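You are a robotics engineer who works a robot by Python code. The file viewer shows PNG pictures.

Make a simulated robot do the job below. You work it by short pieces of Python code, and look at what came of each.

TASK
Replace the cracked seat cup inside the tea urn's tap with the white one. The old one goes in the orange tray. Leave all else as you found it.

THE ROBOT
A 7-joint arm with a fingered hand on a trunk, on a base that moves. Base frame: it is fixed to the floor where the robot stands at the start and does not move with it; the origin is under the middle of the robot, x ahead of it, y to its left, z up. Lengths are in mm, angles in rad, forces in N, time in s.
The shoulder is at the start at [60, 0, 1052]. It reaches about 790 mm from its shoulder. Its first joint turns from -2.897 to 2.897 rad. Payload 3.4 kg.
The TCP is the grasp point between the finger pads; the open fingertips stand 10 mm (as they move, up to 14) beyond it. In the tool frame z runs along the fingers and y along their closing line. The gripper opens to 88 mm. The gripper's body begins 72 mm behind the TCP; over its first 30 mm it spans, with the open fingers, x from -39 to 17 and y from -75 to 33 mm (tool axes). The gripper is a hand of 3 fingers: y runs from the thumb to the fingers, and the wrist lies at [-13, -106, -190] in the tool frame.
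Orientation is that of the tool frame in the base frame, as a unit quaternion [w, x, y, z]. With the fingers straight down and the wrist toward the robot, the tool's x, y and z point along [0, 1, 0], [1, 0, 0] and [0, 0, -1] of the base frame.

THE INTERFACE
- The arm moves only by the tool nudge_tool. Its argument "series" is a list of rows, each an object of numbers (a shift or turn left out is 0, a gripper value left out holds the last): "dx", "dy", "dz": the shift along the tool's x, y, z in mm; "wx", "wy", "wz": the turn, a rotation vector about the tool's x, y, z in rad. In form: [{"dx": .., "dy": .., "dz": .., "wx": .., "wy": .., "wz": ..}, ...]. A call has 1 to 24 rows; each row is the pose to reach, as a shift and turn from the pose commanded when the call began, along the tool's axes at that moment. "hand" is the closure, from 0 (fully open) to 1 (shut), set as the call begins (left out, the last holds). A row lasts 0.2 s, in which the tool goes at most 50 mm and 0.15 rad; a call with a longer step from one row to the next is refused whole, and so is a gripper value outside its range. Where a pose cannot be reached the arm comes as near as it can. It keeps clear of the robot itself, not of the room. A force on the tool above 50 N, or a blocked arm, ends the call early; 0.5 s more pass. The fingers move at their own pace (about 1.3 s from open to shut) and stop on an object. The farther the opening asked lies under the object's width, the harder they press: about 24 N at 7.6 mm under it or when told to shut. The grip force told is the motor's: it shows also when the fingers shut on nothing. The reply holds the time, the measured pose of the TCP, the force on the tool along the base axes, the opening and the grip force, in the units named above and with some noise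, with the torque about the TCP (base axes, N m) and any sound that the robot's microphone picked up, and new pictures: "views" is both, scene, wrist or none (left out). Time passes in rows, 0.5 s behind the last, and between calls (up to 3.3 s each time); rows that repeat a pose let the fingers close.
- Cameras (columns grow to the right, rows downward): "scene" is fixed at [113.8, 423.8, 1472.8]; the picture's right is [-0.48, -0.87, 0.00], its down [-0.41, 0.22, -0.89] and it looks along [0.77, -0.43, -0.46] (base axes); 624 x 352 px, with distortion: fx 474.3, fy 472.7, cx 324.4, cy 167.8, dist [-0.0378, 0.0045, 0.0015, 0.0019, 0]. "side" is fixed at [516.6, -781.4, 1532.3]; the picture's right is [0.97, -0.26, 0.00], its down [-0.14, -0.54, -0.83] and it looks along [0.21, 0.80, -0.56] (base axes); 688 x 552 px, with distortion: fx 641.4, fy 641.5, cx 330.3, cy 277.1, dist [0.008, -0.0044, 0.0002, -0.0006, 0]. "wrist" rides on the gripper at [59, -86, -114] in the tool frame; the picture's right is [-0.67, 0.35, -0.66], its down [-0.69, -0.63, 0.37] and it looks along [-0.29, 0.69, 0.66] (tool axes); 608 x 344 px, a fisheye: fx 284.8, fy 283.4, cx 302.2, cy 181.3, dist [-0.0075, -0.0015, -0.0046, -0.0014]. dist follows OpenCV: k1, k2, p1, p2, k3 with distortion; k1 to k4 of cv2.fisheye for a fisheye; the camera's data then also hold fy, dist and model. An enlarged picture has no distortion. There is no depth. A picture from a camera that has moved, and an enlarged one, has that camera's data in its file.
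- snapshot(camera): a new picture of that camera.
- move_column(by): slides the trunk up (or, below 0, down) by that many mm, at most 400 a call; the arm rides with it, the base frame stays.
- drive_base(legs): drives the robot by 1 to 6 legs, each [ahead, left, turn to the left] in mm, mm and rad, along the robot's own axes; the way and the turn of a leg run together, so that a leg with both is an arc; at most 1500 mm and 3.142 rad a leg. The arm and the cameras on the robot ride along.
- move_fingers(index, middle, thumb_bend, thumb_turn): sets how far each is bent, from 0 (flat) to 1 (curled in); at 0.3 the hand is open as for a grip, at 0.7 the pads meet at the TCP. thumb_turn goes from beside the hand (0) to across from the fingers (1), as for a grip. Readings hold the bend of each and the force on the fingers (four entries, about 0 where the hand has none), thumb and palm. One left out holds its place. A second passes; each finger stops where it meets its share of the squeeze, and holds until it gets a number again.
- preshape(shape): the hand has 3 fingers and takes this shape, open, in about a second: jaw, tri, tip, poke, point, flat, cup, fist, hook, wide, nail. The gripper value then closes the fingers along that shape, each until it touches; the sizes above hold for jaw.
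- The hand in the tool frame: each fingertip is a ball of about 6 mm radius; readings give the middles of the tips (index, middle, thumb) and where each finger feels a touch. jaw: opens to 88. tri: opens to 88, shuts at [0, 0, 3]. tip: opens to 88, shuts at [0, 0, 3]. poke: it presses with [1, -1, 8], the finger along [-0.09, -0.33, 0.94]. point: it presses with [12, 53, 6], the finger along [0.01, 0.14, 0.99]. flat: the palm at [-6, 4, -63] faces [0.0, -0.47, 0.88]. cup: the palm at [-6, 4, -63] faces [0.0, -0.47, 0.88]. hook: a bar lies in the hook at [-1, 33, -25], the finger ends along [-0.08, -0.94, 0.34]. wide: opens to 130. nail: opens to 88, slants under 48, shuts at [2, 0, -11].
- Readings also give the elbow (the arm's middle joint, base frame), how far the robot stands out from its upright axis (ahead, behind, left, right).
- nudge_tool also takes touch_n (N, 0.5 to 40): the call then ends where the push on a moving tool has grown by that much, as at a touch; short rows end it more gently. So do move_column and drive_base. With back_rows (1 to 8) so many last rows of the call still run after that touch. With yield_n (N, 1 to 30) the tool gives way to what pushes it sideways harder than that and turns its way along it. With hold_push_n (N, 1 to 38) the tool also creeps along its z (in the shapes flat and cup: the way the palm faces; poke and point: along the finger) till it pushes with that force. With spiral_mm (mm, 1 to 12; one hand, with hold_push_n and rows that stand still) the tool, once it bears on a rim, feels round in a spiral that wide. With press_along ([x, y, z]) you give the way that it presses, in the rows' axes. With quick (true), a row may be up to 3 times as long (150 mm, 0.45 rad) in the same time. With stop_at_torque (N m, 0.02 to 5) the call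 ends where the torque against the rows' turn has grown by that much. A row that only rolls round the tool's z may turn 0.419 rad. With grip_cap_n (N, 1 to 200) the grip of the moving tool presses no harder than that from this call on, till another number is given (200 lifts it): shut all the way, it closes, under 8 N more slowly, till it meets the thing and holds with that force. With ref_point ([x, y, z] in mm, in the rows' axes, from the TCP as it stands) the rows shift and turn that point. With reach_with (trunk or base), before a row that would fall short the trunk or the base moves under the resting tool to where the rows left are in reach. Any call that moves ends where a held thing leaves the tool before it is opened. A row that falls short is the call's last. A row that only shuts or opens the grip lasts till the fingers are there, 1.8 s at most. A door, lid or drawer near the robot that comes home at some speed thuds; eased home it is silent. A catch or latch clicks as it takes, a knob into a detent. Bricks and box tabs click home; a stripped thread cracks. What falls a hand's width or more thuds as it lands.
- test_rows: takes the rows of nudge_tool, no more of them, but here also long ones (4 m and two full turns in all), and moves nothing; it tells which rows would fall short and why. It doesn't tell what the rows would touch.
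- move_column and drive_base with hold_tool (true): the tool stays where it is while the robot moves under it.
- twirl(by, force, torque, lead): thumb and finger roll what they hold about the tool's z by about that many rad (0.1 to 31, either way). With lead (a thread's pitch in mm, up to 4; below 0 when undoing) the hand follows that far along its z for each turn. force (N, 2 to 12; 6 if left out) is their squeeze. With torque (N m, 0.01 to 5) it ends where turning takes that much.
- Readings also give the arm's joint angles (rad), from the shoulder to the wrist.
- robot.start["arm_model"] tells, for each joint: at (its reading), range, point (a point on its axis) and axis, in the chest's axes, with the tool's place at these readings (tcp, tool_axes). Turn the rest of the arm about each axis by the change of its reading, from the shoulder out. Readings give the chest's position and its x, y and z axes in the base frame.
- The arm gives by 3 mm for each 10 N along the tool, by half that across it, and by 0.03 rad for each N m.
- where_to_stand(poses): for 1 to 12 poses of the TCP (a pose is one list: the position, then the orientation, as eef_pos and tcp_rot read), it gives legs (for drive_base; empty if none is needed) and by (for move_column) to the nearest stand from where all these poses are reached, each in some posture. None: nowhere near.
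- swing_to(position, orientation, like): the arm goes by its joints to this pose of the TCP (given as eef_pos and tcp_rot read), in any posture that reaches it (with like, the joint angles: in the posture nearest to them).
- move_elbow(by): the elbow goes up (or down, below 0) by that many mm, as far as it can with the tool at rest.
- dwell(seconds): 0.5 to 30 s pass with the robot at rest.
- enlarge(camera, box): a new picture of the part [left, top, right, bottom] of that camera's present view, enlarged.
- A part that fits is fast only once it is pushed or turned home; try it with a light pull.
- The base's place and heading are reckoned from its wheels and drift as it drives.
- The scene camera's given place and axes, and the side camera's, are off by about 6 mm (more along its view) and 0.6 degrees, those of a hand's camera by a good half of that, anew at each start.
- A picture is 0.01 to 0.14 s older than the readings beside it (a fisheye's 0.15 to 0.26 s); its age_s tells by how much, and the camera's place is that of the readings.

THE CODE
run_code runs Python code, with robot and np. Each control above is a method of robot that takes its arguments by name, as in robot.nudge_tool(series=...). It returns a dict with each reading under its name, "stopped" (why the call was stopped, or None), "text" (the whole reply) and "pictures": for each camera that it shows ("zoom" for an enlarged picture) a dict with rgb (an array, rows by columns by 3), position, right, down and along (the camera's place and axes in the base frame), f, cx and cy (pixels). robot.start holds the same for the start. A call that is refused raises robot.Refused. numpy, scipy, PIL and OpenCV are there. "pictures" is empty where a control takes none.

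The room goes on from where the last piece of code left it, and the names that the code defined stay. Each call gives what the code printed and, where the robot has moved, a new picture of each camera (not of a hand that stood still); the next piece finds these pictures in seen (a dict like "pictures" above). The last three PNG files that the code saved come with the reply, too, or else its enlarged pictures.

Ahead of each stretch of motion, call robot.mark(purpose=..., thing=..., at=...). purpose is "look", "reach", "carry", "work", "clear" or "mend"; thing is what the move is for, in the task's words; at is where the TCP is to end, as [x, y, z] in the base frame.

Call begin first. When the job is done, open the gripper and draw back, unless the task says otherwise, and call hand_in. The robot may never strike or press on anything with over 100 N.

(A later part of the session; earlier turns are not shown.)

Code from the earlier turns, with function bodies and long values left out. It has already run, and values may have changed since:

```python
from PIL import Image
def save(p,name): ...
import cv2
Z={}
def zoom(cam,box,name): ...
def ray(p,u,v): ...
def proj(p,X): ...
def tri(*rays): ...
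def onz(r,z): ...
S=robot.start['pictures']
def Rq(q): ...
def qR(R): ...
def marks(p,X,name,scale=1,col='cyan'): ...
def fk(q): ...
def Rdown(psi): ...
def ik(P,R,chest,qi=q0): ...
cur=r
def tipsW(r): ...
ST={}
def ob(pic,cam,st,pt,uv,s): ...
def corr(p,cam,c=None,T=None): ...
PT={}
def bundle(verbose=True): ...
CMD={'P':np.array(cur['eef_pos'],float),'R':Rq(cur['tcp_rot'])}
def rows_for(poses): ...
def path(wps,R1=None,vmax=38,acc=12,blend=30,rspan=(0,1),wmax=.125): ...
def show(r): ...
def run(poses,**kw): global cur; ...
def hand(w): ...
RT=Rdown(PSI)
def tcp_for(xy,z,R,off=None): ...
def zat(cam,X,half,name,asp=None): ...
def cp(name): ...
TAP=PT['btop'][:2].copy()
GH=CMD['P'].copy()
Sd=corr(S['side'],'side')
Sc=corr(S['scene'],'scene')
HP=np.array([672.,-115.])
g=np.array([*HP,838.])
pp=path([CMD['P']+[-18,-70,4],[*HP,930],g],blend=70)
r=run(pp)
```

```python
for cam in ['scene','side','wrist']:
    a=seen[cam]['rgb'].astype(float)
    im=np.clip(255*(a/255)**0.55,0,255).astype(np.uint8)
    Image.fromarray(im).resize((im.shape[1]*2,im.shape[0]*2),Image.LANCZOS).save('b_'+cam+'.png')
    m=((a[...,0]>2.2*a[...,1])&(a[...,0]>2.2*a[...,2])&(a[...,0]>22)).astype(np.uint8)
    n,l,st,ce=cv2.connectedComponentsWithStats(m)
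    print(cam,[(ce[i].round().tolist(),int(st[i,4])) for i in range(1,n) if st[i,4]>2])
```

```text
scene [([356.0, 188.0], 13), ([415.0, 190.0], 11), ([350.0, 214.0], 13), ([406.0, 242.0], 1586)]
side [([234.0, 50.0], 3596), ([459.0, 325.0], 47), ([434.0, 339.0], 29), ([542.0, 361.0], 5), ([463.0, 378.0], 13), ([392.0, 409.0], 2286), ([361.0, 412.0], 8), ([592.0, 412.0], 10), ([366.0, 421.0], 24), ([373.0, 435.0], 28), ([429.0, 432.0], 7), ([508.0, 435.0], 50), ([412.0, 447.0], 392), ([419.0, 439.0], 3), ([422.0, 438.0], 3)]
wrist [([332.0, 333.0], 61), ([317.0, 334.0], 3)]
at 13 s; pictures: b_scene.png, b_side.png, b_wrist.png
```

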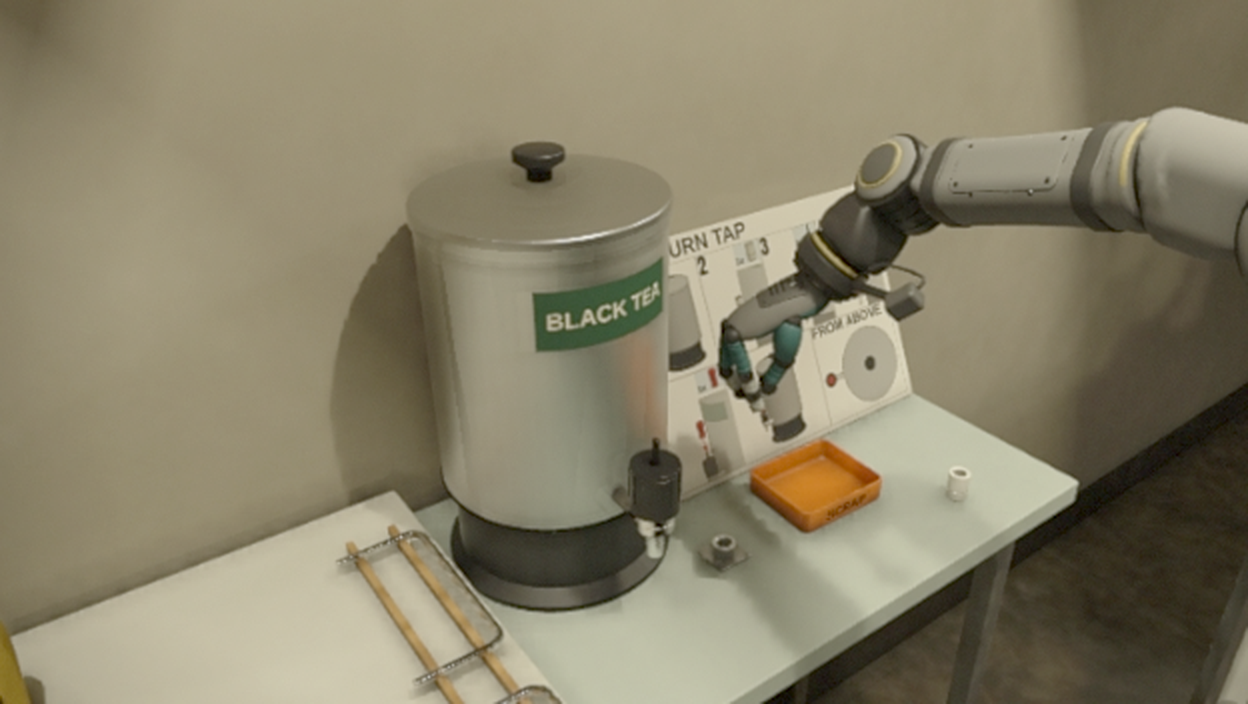

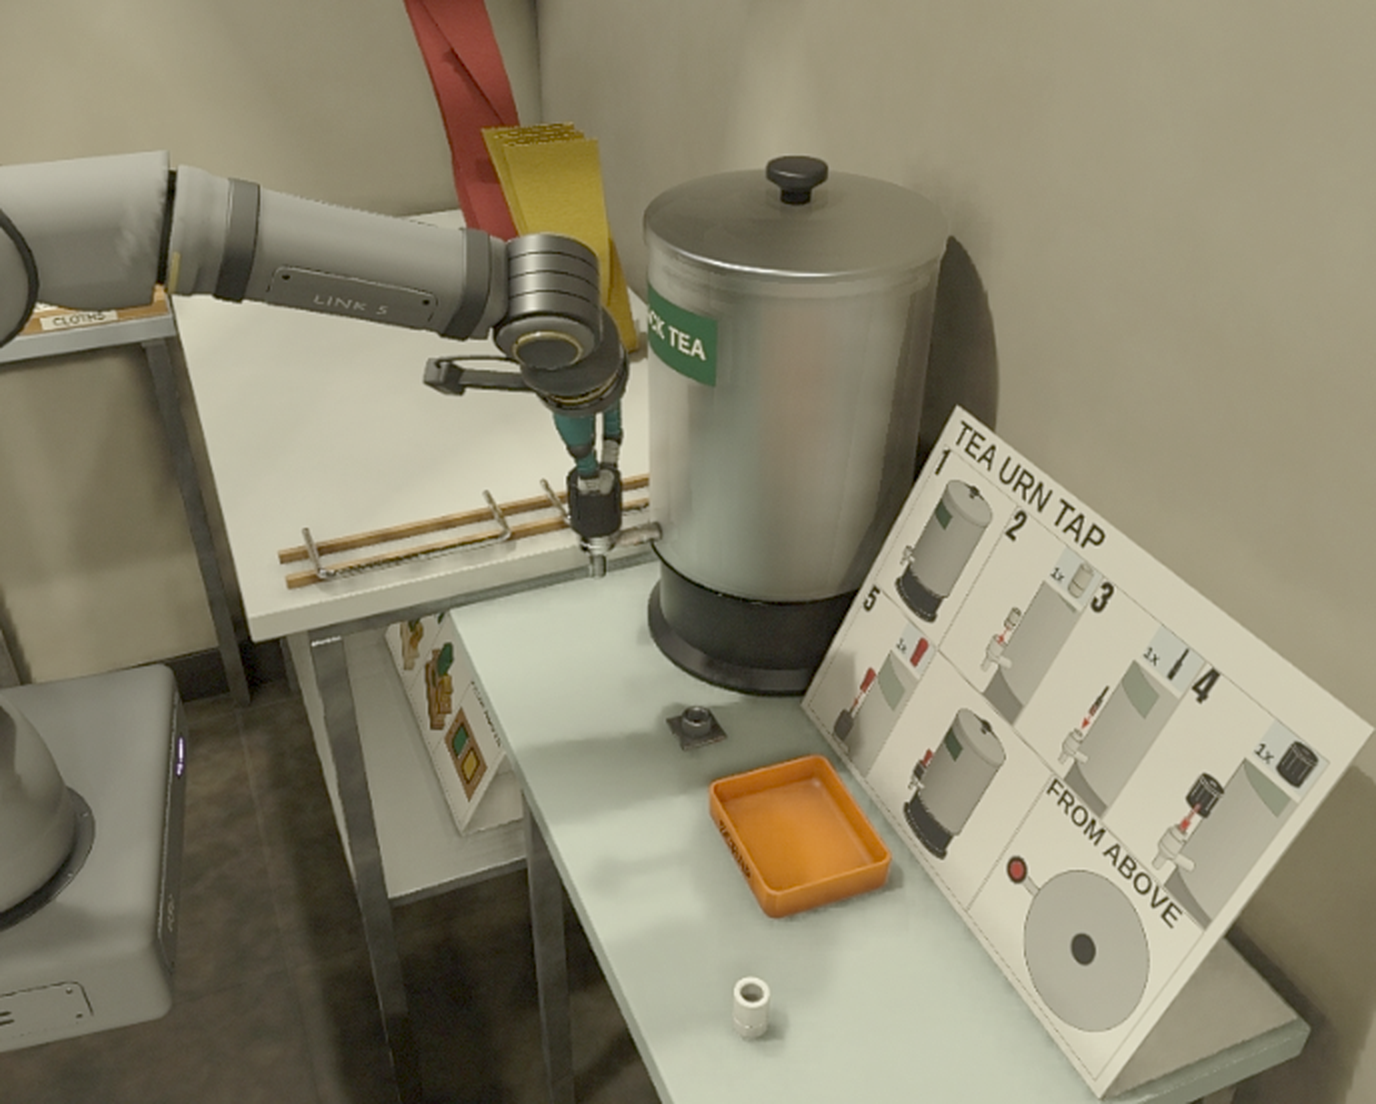

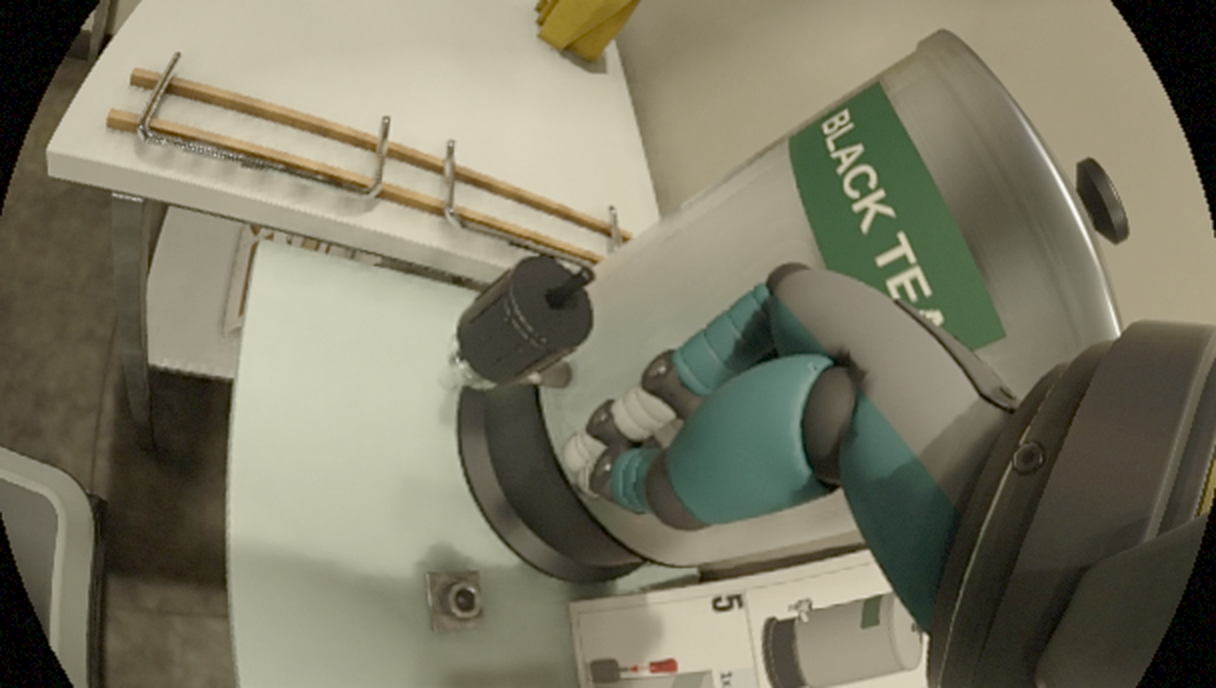

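```python
CMD['R']=Rq(cur['tcp_rot'])
RES=[]
def run(poses,**kw):
    global cur,RES
    for i in range(0,len(poses),24):
        ch=poses[i:i+24]
        r=robot.nudge_tool(series=rows_for(ch),**kw); cur=r
        if r['stopped'] or any(k in kw for k in('hold_push_n','yield_n')):
            CMD['P']=np.array(r['eef_pos'],float); CMD['R']=Rq(r['tcp_rot']); RES=[]
            if r['stopped']: break
        else:
            CMD['P'],CMD['R']=np.array(ch[-1][0],float),ch[-1][1]; RES.append(np.array(r['eef_pos'])-CMD['P'])
    show(r); return r
TAP=np.array([693.6,110.65]); XO=-0.7
g=tcp_for(TAP,1008,RT)
robot.mark(purpose='reach',thing="tap's bonnet",at=[float(x) for x in tcp_for(TAP,978,RT)])
r=run(path([[g[0],g[1],1046],g],RT,blend=12,vmax=30,acc=10),hand=hand(62),grip_cap_n=12)
ST[6]=r; print(RES)
def look(tag,X,extra=(),hs=(46,35,75),cams=('side','scene','wrist')):
    for cam,h,n in zip(('side','scene','wrist'),hs,('sd','sc','w')):
        if cam not in cams: continue
        n=n+str(tag); zat(cam,X,h,n)
        T=CMD['P']+np.array(cur['fingertips'])@CMD['R'].T if cam!='wrist' else tipsW(cur)
        marks(cp(n),np.vstack([T,*extra]) if len(extra) else T,n+'.png',2 if cam=='scene' else 1)
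look(6,[*TAP,1000],[[*TAP,994.1],[*TAP,1019]])
```

```text
t 15.4 pos [692.8, 111.8, 1007.7] cmd [ 692.99  111.   1008.  ] yaw 60.1 zax [   0.    0. -100.] F [-0.8, 0.4, -0.4] T [-0.03, -0.01, -0.02] w 62.5 gf 0.0 stop None
    finger forces: [0.0, 0.1, 0.0, 0.0, 0.0, 0.1]
    fingertips: [[5.1, 37.1, 4.4], [-8.6, 37.1, 3.4], [0.5, -39.2, 3.2]]
    joints allow a turn about the tool's z of: [2.618, -1.047]
[array([-0.19,  0.8 , -0.3 ])]
at 15 s; pictures: scene, wrist, side, sd6.png, sc6.png, w6.png
```

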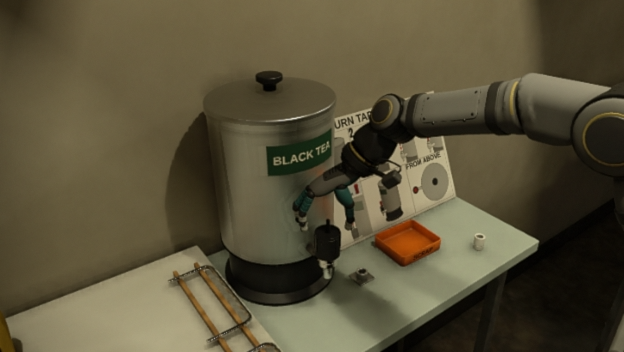

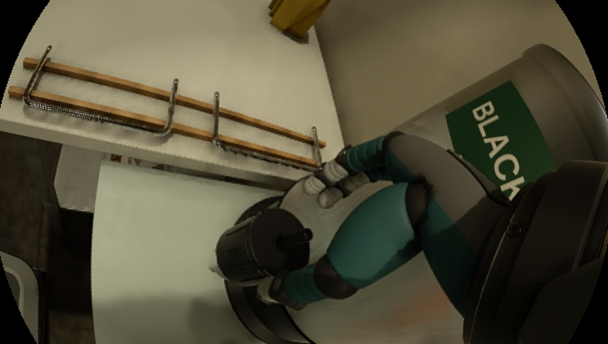

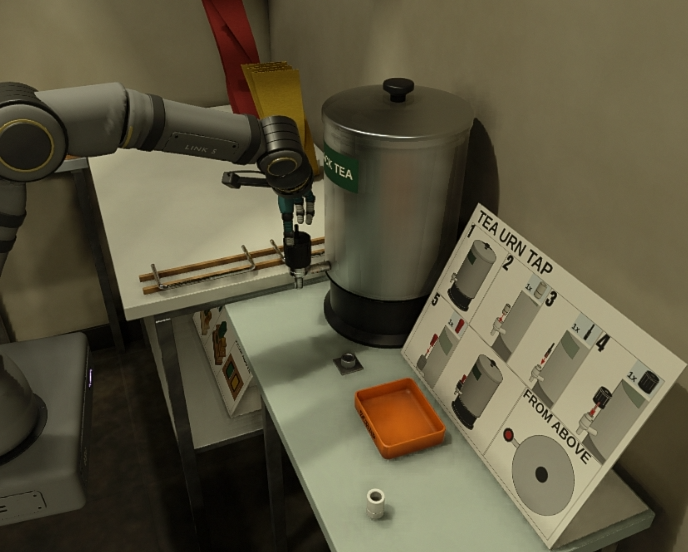

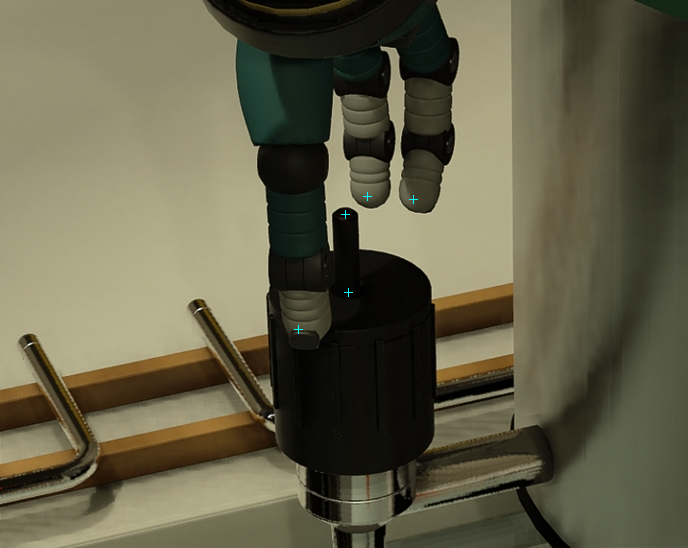

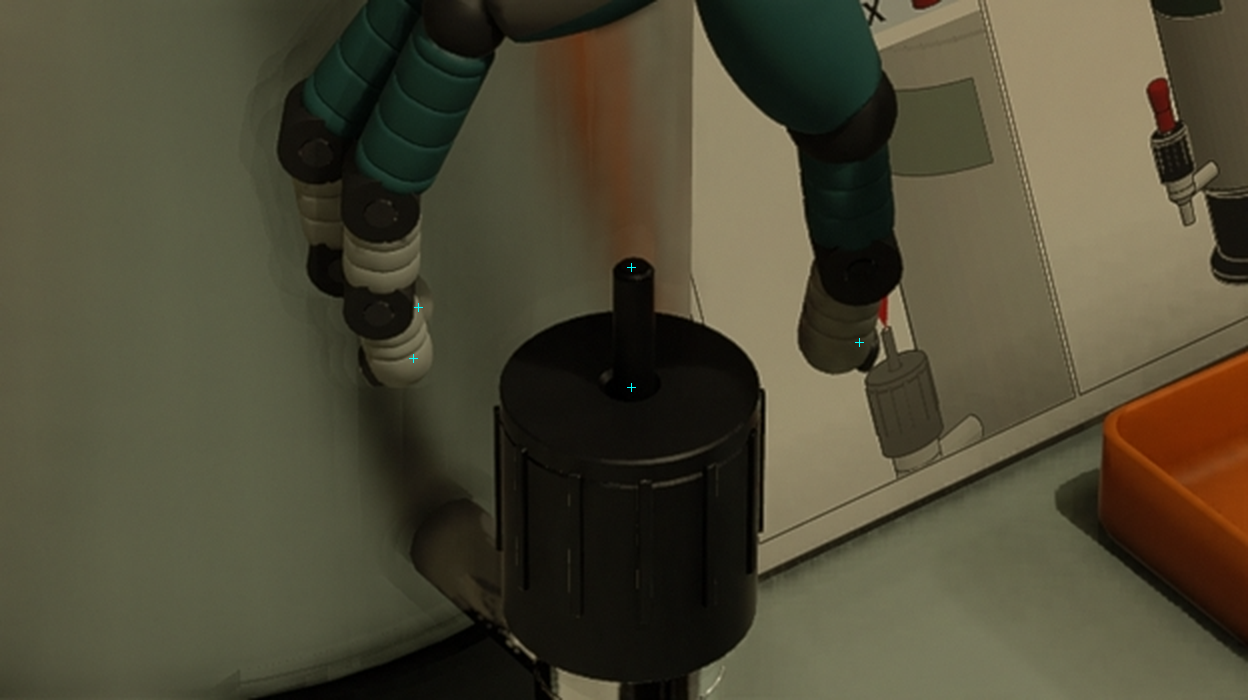

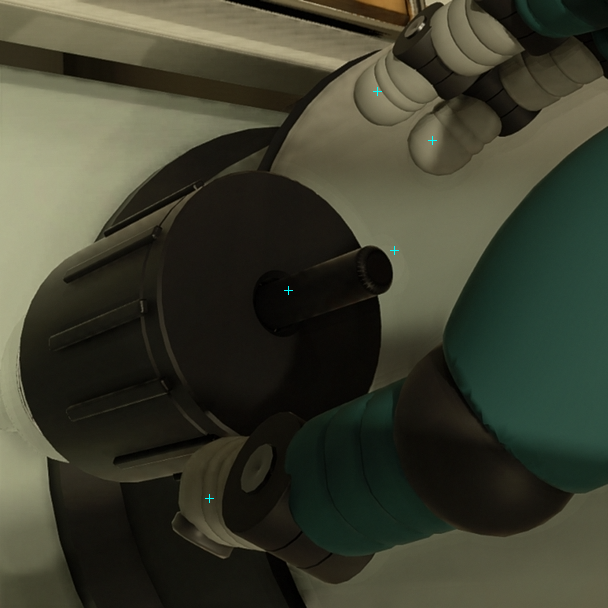

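```python
def T2(tag,a,b,s2=True):
    b=((b[0]+.5)/2-.5,(b[1]+.5)/2-.5) if s2 else b
    return tri(ray(cp('sd'+str(tag)),*a),ray(cp('sc'+str(tag)),*b))
def intool(X,P=None,R=None):
    P=CMD['P'] if P is None else P; R=CMD['R'] if R is None else R
    return R.T@(np.array(X)-P)
for n,a,b in [('index',(370,189),(401,356)),('thumb',(305,320),(836,336)),('btop',(349,292),(630,386)),('stem',(345,214),(633,267))]:
    X,e=T2(6,a,b); print(n,X,intool(X),e)
print('middle',intool(onz(ray(cp('sd6'),419,193),1005.5)))
for n,a,b in [('index',(351,170),(449,290)),('thumb',(301,268),(803,275))]:
    X,e=T2(2,a,b); print(2,n,X,intool(X,np.array([690.62,112.8,1070]),RT),e)
# the hand camera, in the tool frame
def wray(name,u,v,st):
    o,d=ray(corr(Z[name],'wrist'),u,v); R=Rq(st['tcp_rot']); return R.T@(o-np.array(st['eef_pos'])),R.T@d
for k in [0,1,2,3,6]:
    nm={0:'w0_tap',1:'w1_tap'}.get(k,'w%d'%k); o,d=wray(nm,Z[nm]['cx'],Z[nm]['cy'],ST[k]); print(k,o,d*100)
```

```text
index [ 708.04  147.78 1004.56] [ 5.36 39.38  3.44] [0.2684758271461963, 0.26847582714607665]
thumb [ 675.57   80.41 1005.59] [ -0.21 -35.21   2.41] [0.07746588169691089, 0.07746588169688261]
btop [693.83 110.73 994.17] [-0.86  0.19 13.83] [0.02823970819321714, 0.028239708193127305]
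stem [ 693.33  110.44 1019.16] [ -0.57  -0.32 -11.16] [0.025586092005564616, 0.025586092005465726]
middle [-9.29 39.74  2.5 ]
2 index [ 701.2   140.71 1069.26] [ 4.79 29.46  0.74] [0.17240147505501752, 0.17240147505497522]
2 thumb [ 676.6    87.71 1069.53] [ -0.41 -28.74   0.47] [0.018037555330346598, 0.018037555330328692]
0 [  63.32  -89.58 -113.64] [-28.18  69.6   66.04]
1 [  62.8   -88.65 -116.35] [-28.26  69.45  66.16]
2 [  64.15  -91.73 -114.77] [-28.45  69.35  66.18]
3 [  63.33  -90.55 -116.85] [-28.6   69.37  66.11]
6 [  62.57  -90.25 -115.28] [-28.35  69.49  66.09]
at 15 s; pictures: none, as the robot has not moved
```

```python
CMD['P']=CMD['P']+RT@np.array([0,1.6,0]); RES=[]
TAP=np.array([693.75,110.7]); XO=-1.0
g=tcp_for(TAP,979,RT)
r=run(path([g],RT,vmax=12,acc=6))
r=run([(g,RT)]*3,hand=hand(36),grip_cap_n=12)
def circ(r):
    t=np.array(r['fingertips'])[:,:2]; A=2*(t[1:]-t[0]); b=(t[1:]**2).sum(1)-(t[0]**2).sum()
    c=np.linalg.solve(A,b); return c,np.linalg.norm(t[0]-c)
print(circ(r)); ST[7]=r
look(7,[*TAP,985],[[*TAP,994.1],[*TAP,1019]])
```

```text
t 16.6 pos [694.2, 109.7, 979.1] cmd [692.88 111.2  979.  ] yaw 60.0 zax [   0.1    0.2 -100. ] F [0.3, 0.8, 0.7] T [-0.03, 0.01, -0.01] w 62.5 gf 0.0 stop None
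    finger forces: [0.0, 0.0, 0.1, 0.1, 0.0, 0.0]
    fingertips: [[5.1, 37.1, 4.4], [-8.6, 37.1, 3.4], [0.5, -39.2, 3.2]]
    joints allow a turn about the tool's z of: [2.618, -1.222]
t 18.6 pos [694.0, 109.1, 979.7] cmd [692.88 111.2  979.  ] yaw 60.2 zax [   0.    0. -100.] F [-1.9, -1.9, -0.4] T [-0.03, -0.01, -0.03] w 38.0 gf 6.6 stop None
    mean force: [-1.42, -1.68, -0.09]
    finger forces: [3.4, 1.6, 0.1, 0.1, 7.7, 0.0]
    fingertips: [[4.7, 23.8, 3.7], [-9.7, 24.1, 3.2], [0.5, -27.1, 3.7]]
    touch: [[4.5, 20.4, 2.9], [-8.1, 19.1, 2.7], [-0.1, -22.9, 3.7]]
    joints allow a turn about the tool's z of: [2.618, -1.222]
(array([-3.02, -1.19]), np.float64(26.152503651999936))
at 19 s; pictures: scene, wrist, side, sd7.png, sc7.png, w7.png
```

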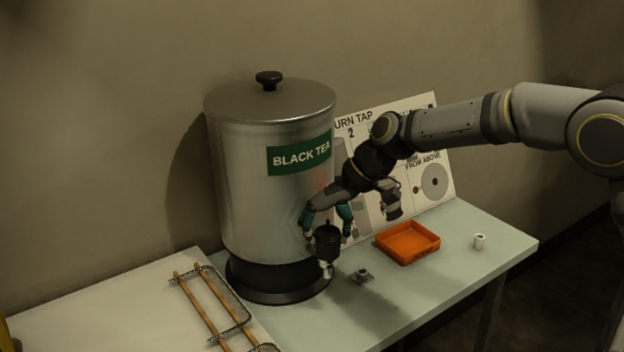

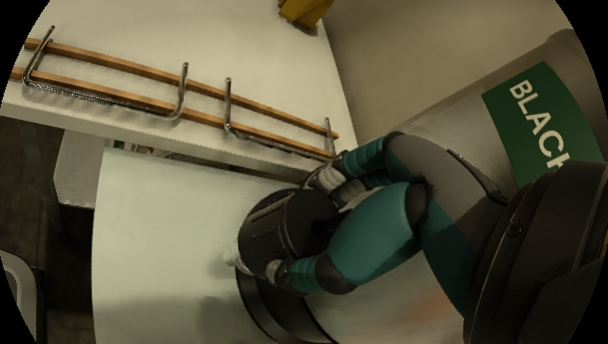

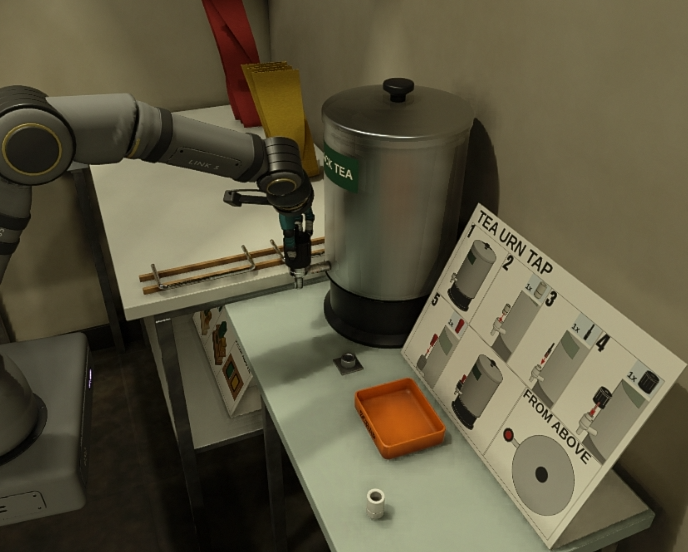

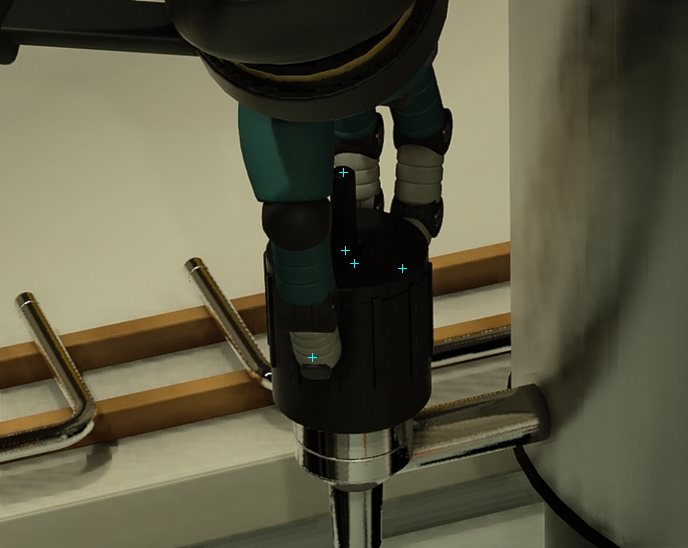

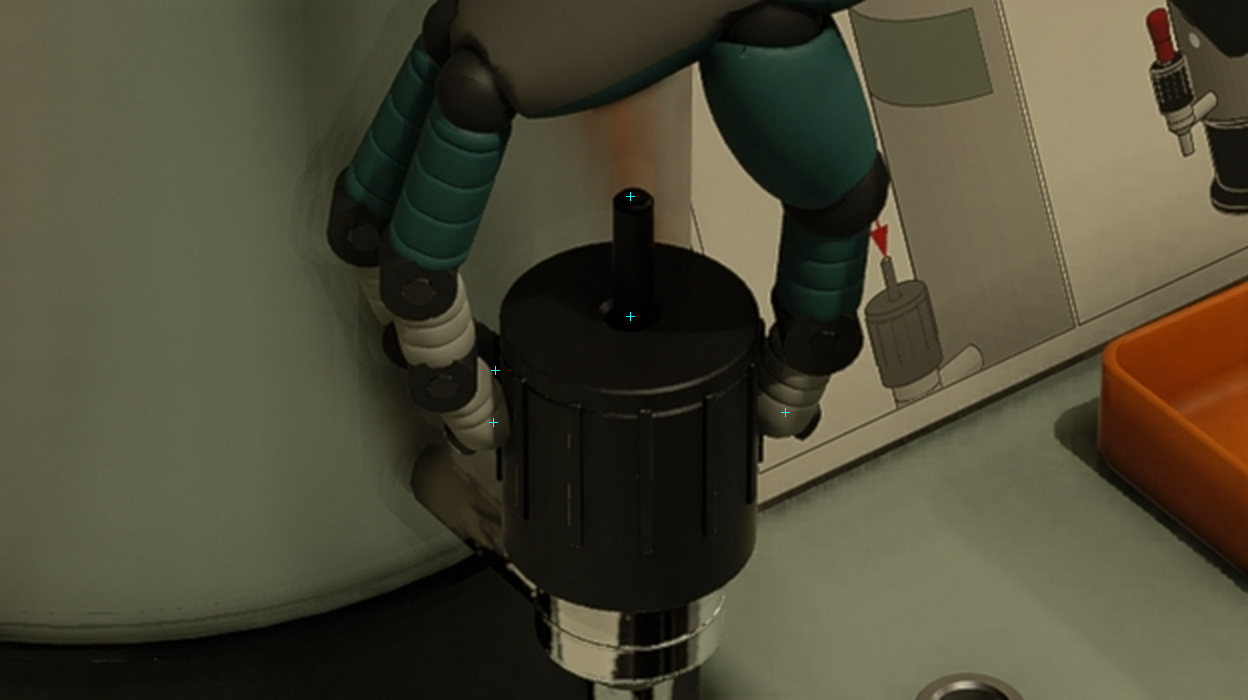

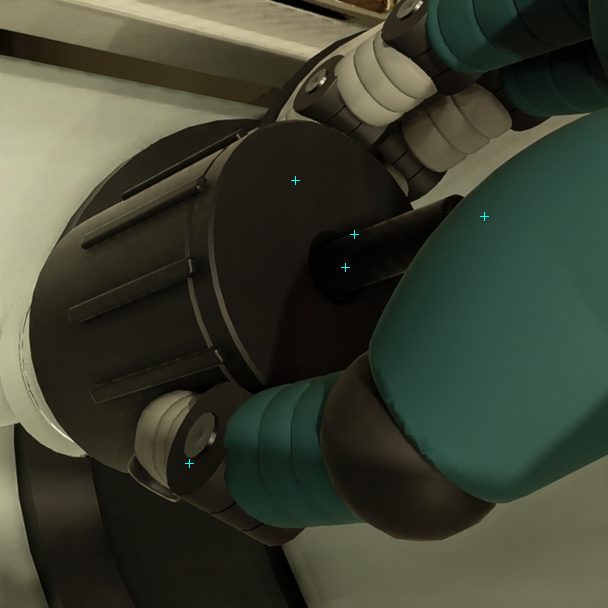

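```python
GB=CMD['P']+RT@np.array([0,-0.5,0])
robot.mark(purpose='work',thing="tap's bonnet",at=[float(x) for x in GB+[0,0,82]])
r=run([(GB,RT)]+path([GB+[0,0,28]],vmax=4,acc=2),hand=hand(33.5),grip_cap_n=13,touch_n=14)
print(circ(r))
look(8,[*TAP,995],[[*TAP,994.1],[*TAP,1019]])
```

```text
t 21.1 pos [691.7, 111.3, 1005.9] cmd [ 691.7  111.3 1005.9] yaw 60.2 zax [   0.    0. -100.] F [0.1, 0.6, 0.3] T [0.02, 0.01, 0.0] w 30.5 gf 0.0 stop stopped in row 10: the held thing left the tool; the commanded pose is now the measured one
    finger forces: [0.0, 0.1, 0.0, 0.0, 0.0, 0.0]
    fingertips: [[4.4, 21.4, 3.4], [-8.1, 21.2, 2.6], [-1.2, -23.5, 3.8]]
    joints allow a turn about the tool's z of: [2.618, -1.047]
    stopped in row 10: the held thing left the tool; the commanded pose is now the measured one
(array([-1.5 , -0.66]), np.float64(22.8384121694107))
at 21 s; pictures: scene, wrist, side, sd8.png, sc8.png, w8.png
```

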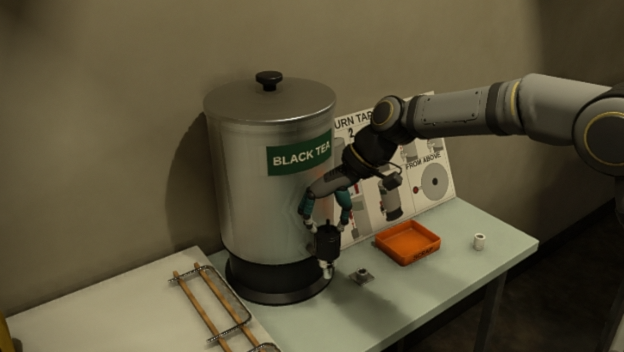

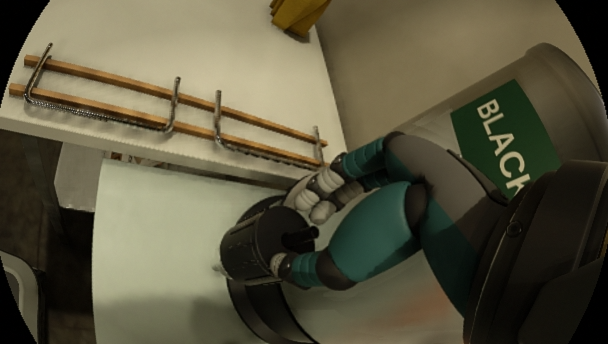

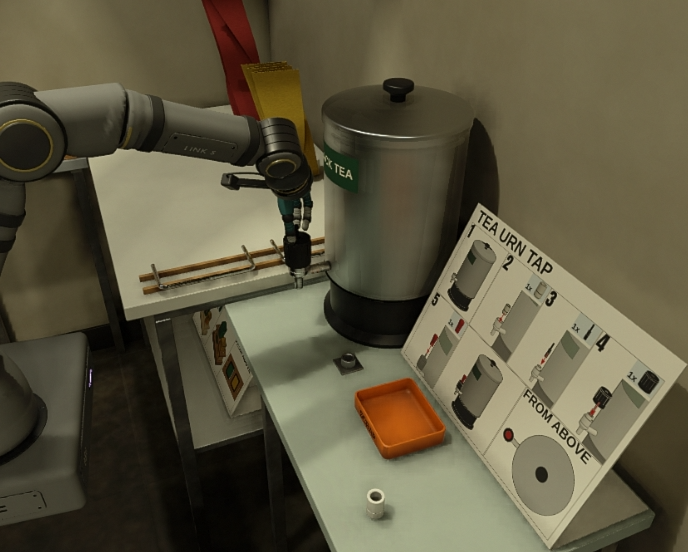

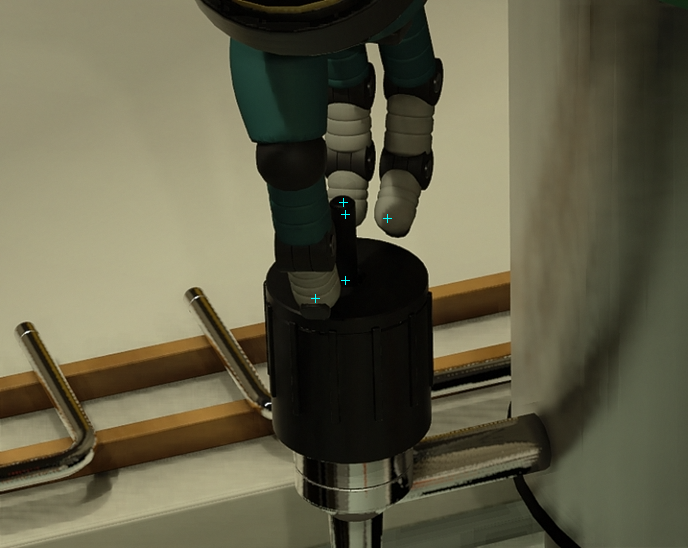

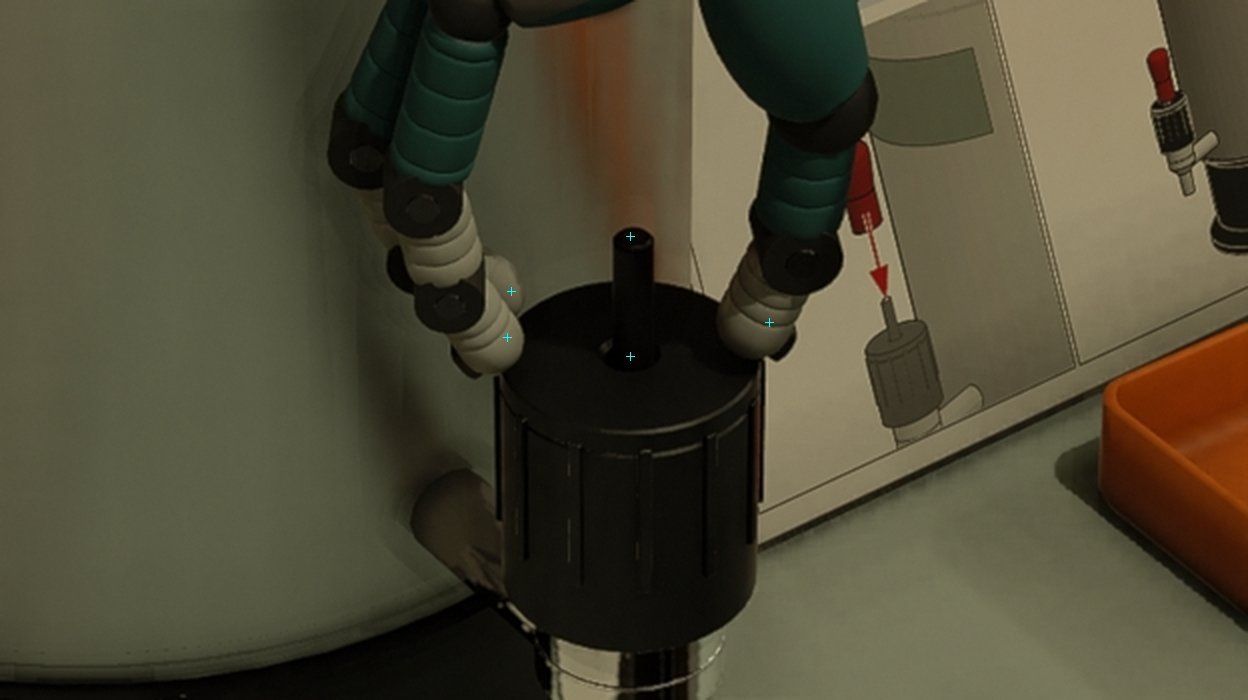

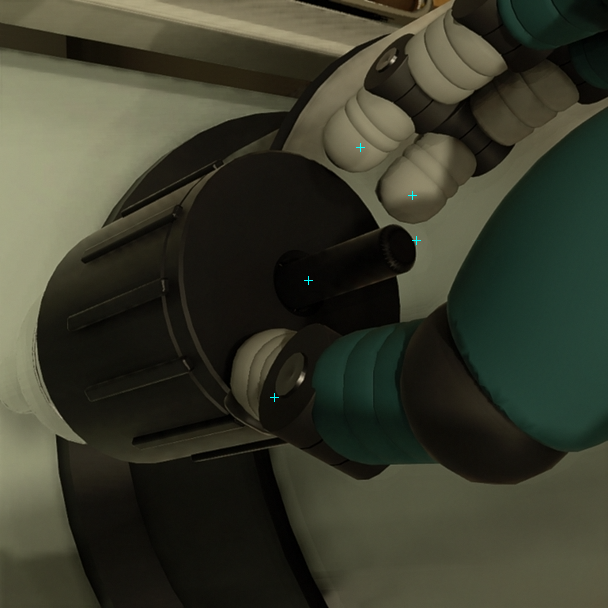

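```python
for n,a,b in [('index',(348,208),(492,342)),('thumb',(315,290),(757,322))]:
    X,e=T2(8,a,b); print(n,X,intool(X),intool(X,np.r_[GB[:2],CMD['P'][2]],RT),e)
zoom('side',[570,375,630,445],'z1'); zoom('side',[445,235,510,315],'z2'); zoom('side',[275,245,325,295],'z3')
```

```text
index [ 699.48  134.93 1002.45] [ 4.99 24.37  3.45] [ 6.15 24.35  3.45] [0.5896172237172672, 0.5896172237173732]
thumb [ 681.47   92.77 1003.01] [ -0.33 -21.16   2.89] [  0.67 -21.17   2.89] [0.165890058294899, 0.16589005829507175]
at 21 s; pictures: z1.png, z2.png, z3.png
```

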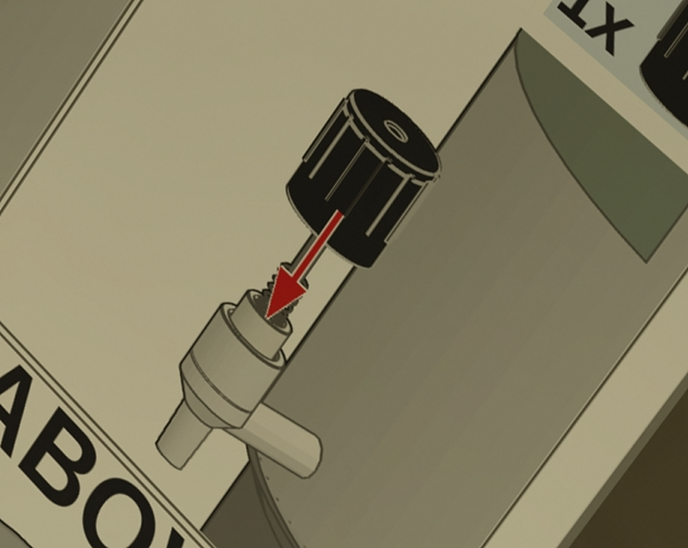

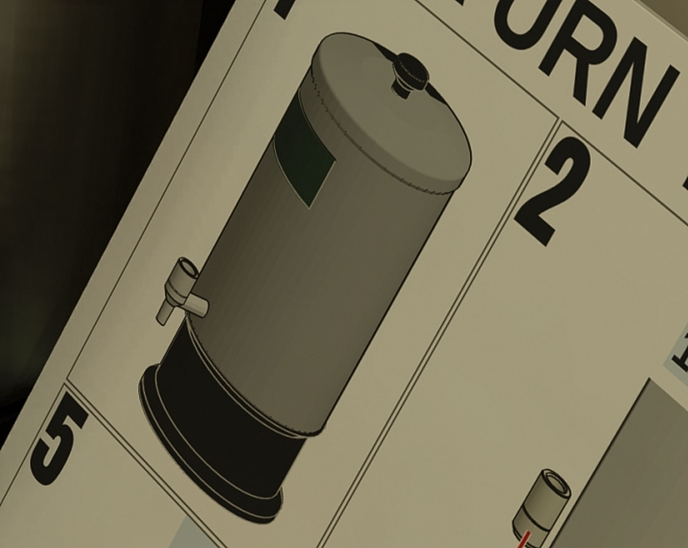

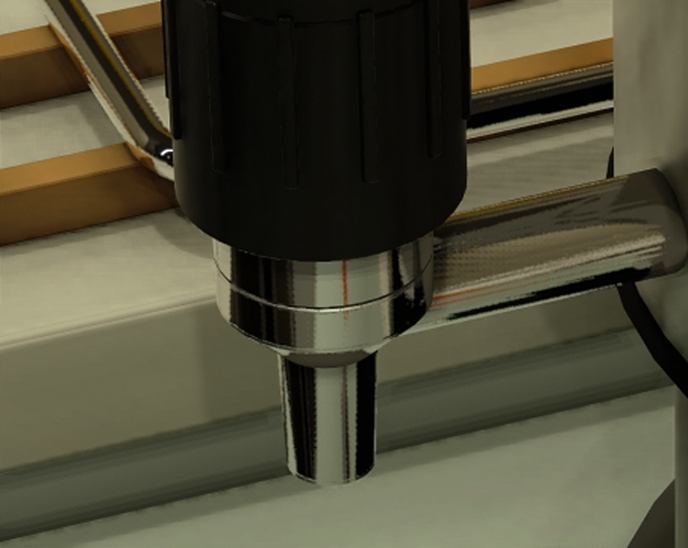

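```python
CMD['P']=CMD['P']+RT@np.array([0,1.6,0]); RES=[]
g=tcp_for(TAP,972,RT)
robot.mark(purpose='mend',thing="tap's bonnet",at=[float(x) for x in g])
p0=np.r_[g[:2],CMD['P'][2]]
r=run([(p0,RT)]*2+[(p0+(g-p0)*t,RT) for t in (.12,.4,.7,.92,1)],hand=hand(54))
r=run([(g,RT)]*3,hand=hand(28),grip_cap_n=30); print(circ(r))
GB=g.copy()
robot.mark(purpose='work',thing="tap's bonnet",at=[float(x) for x in GB+[0,0,88]])
r=run([(GB+[0,0,z],RT) for z in (2,4,6,8,10)],touch_n=25); print(circ(r))
look(9,[*TAP,985],[[*TAP,994.1],[*TAP,1019]])
```

```text
t 22.9 pos [692.9, 108.3, 971.0] cmd [692.88 111.2  972.  ] yaw 60.2 zax [   0.    0. -100.] F [0.6, 0.1, -0.2] T [0.04, -0.01, 0.05] w 56.1 gf 0.2 stop None
    finger forces: [0.0, 0.0, 0.1, 0.0, 0.1, 0.1]
    fingertips: [[4.9, 33.8, 3.9], [-8.9, 33.2, 3.6], [-0.3, -32.8, 2.7]]
    joints allow a turn about the tool's z of: [2.618, -1.222]
t 24.7 pos [694.1, 109.7, 971.0] cmd [692.88 111.2  972.  ] yaw 60.2 zax [   0.    0. -100.] F [-1.2, 0.6, 0.8] T [0.02, 0.0, -0.01] w 32.5 gf 15.1 stop None
    mean force: [-0.16, 0.71, -0.19]
    finger forces: [10.4, 6.8, 0.1, 0.0, 17.5, 0.1]
    fingertips: [[6.2, 23.5, 3.8], [-8.9, 23.3, 3.4], [0.0, -26.7, 3.0]]
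    touch: [[5.6, 20.0, 2.7], [-8.8, 20.0, 3.3], [-0.8, -23.2, 3.2]]
    joints allow a turn about the tool's z of: [2.618, -1.222]
(array([-1.03, -1.09]), np.float64(25.63006819180473))
t 26.0 pos [692.7, 109.1, 972.7] cmd [692.88 111.2  982.  ] yaw 60.2 zax [  -0.4    0.1 -100. ] F [-0.5, -1.0, -19.3] T [0.02, 0.03, 0.01] w 33.3 gf 17.1 stop None
    finger forces: [10.2, 6.0, 0.1, 0.1, 16.1, 0.0]
    fingertips: [[4.0, 23.7, 2.5], [-9.0, 22.9, 3.9], [0.0, -26.7, 3.0]]
    touch: [[3.8, 20.3, 3.7], [-8.2, 19.3, 3.8], [-1.4, -22.8, 3.5]]
    joints allow a turn about the tool's z of: [2.618, -1.222]
(array([-0.99, -1.26]), np.float64(25.45637517918798))
at 26 s; pictures: scene, wrist, side, sd9.png, sc9.png, w9.png
```

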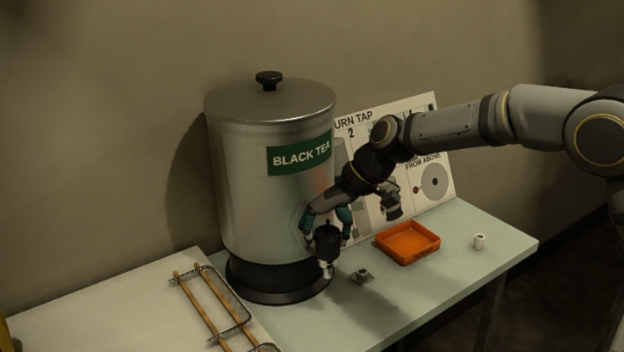

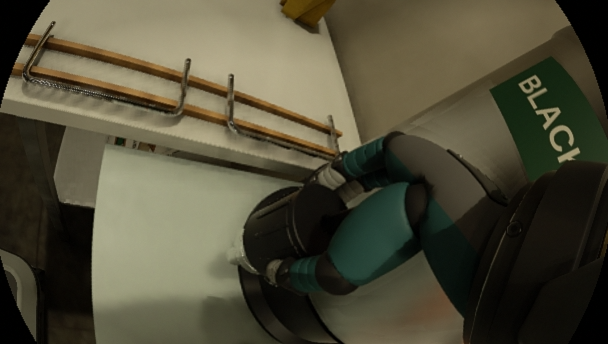

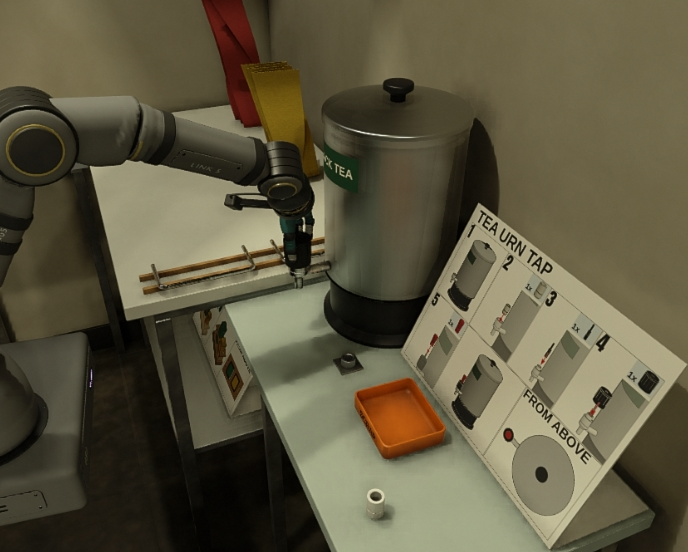

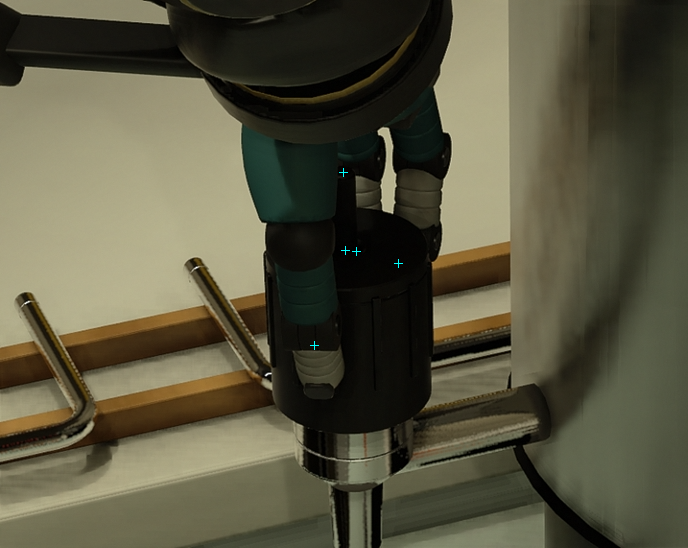

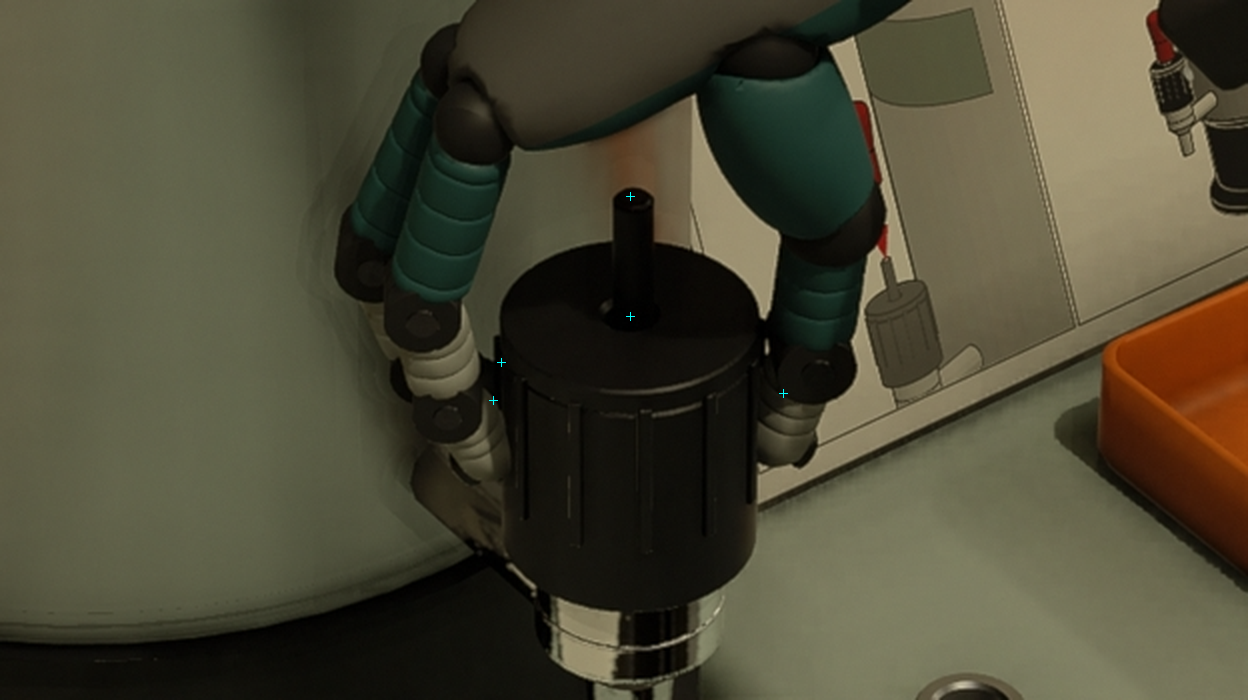

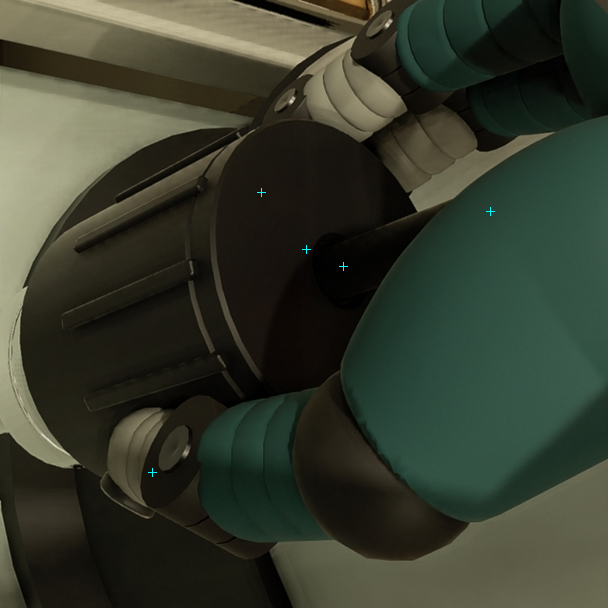

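```python
CB=np.array([-1.0,-1.1])          # bonnet axis in the tool frame
AX=(GB+RT@np.r_[CB,0])[:2]; print(AX)
def turnposes(psis,zs):
    return [(tcp_for(AX,z,Rdown(p),CB),Rdown(p)) for p,z in zip(psis,zs)]
pp=turnposes([60,60,63,68,74,80,86,90],[977,974,974,974,974,974,974,974])
print(robot.test_rows(series=rows_for(pp))['text'])
robot.mark(purpose='work',thing="tap's bonnet",at=[float(x) for x in pp[-1][0]])
r=run(pp,stop_at_torque=0.45); print(circ(r),r['joint angles'])
look(10,[*TAP,985],[[*TAP,994.1],[*TAP,1019]])
```

```text
[693.2  109.75]
every row is in reach
fingertips at the last pose, as now bent (base frame): [[687.0, 133.0, 970.0], [701.0, 133.0, 969.0], [692.0, 83.0, 970.0]]
t 28.5 pos [690.5, 109.3, 972.4] cmd [692.2  110.85 974.  ] yaw 89.9 zax [   0.4    0.4 -100. ] F [-2.9, 0.4, -4.3] T [0.03, 0.0, -0.05] w 33.4 gf 17.6 stop None
    finger forces: [9.7, 7.4, 0.0, 0.1, 17.4, 0.0]
    fingertips: [[6.5, 23.5, 3.2], [-10.5, 23.3, 3.2], [-2.2, -27.2, 2.1]]
    touch: [[5.6, 19.1, 3.3], [-9.8, 20.3, 3.4], [-3.1, -23.1, 2.3]]
    joints allow a turn about the tool's z of: [3.142, -0.698]
(array([-1.71, -1.19]), np.float64(26.017093868938794)) [-0.105, 0.653, 0.157, 1.283, 0.602, 1.124, -1.59]
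at 28 s; pictures: scene, wrist, side, sd10.png, sc10.png, w10.png
```

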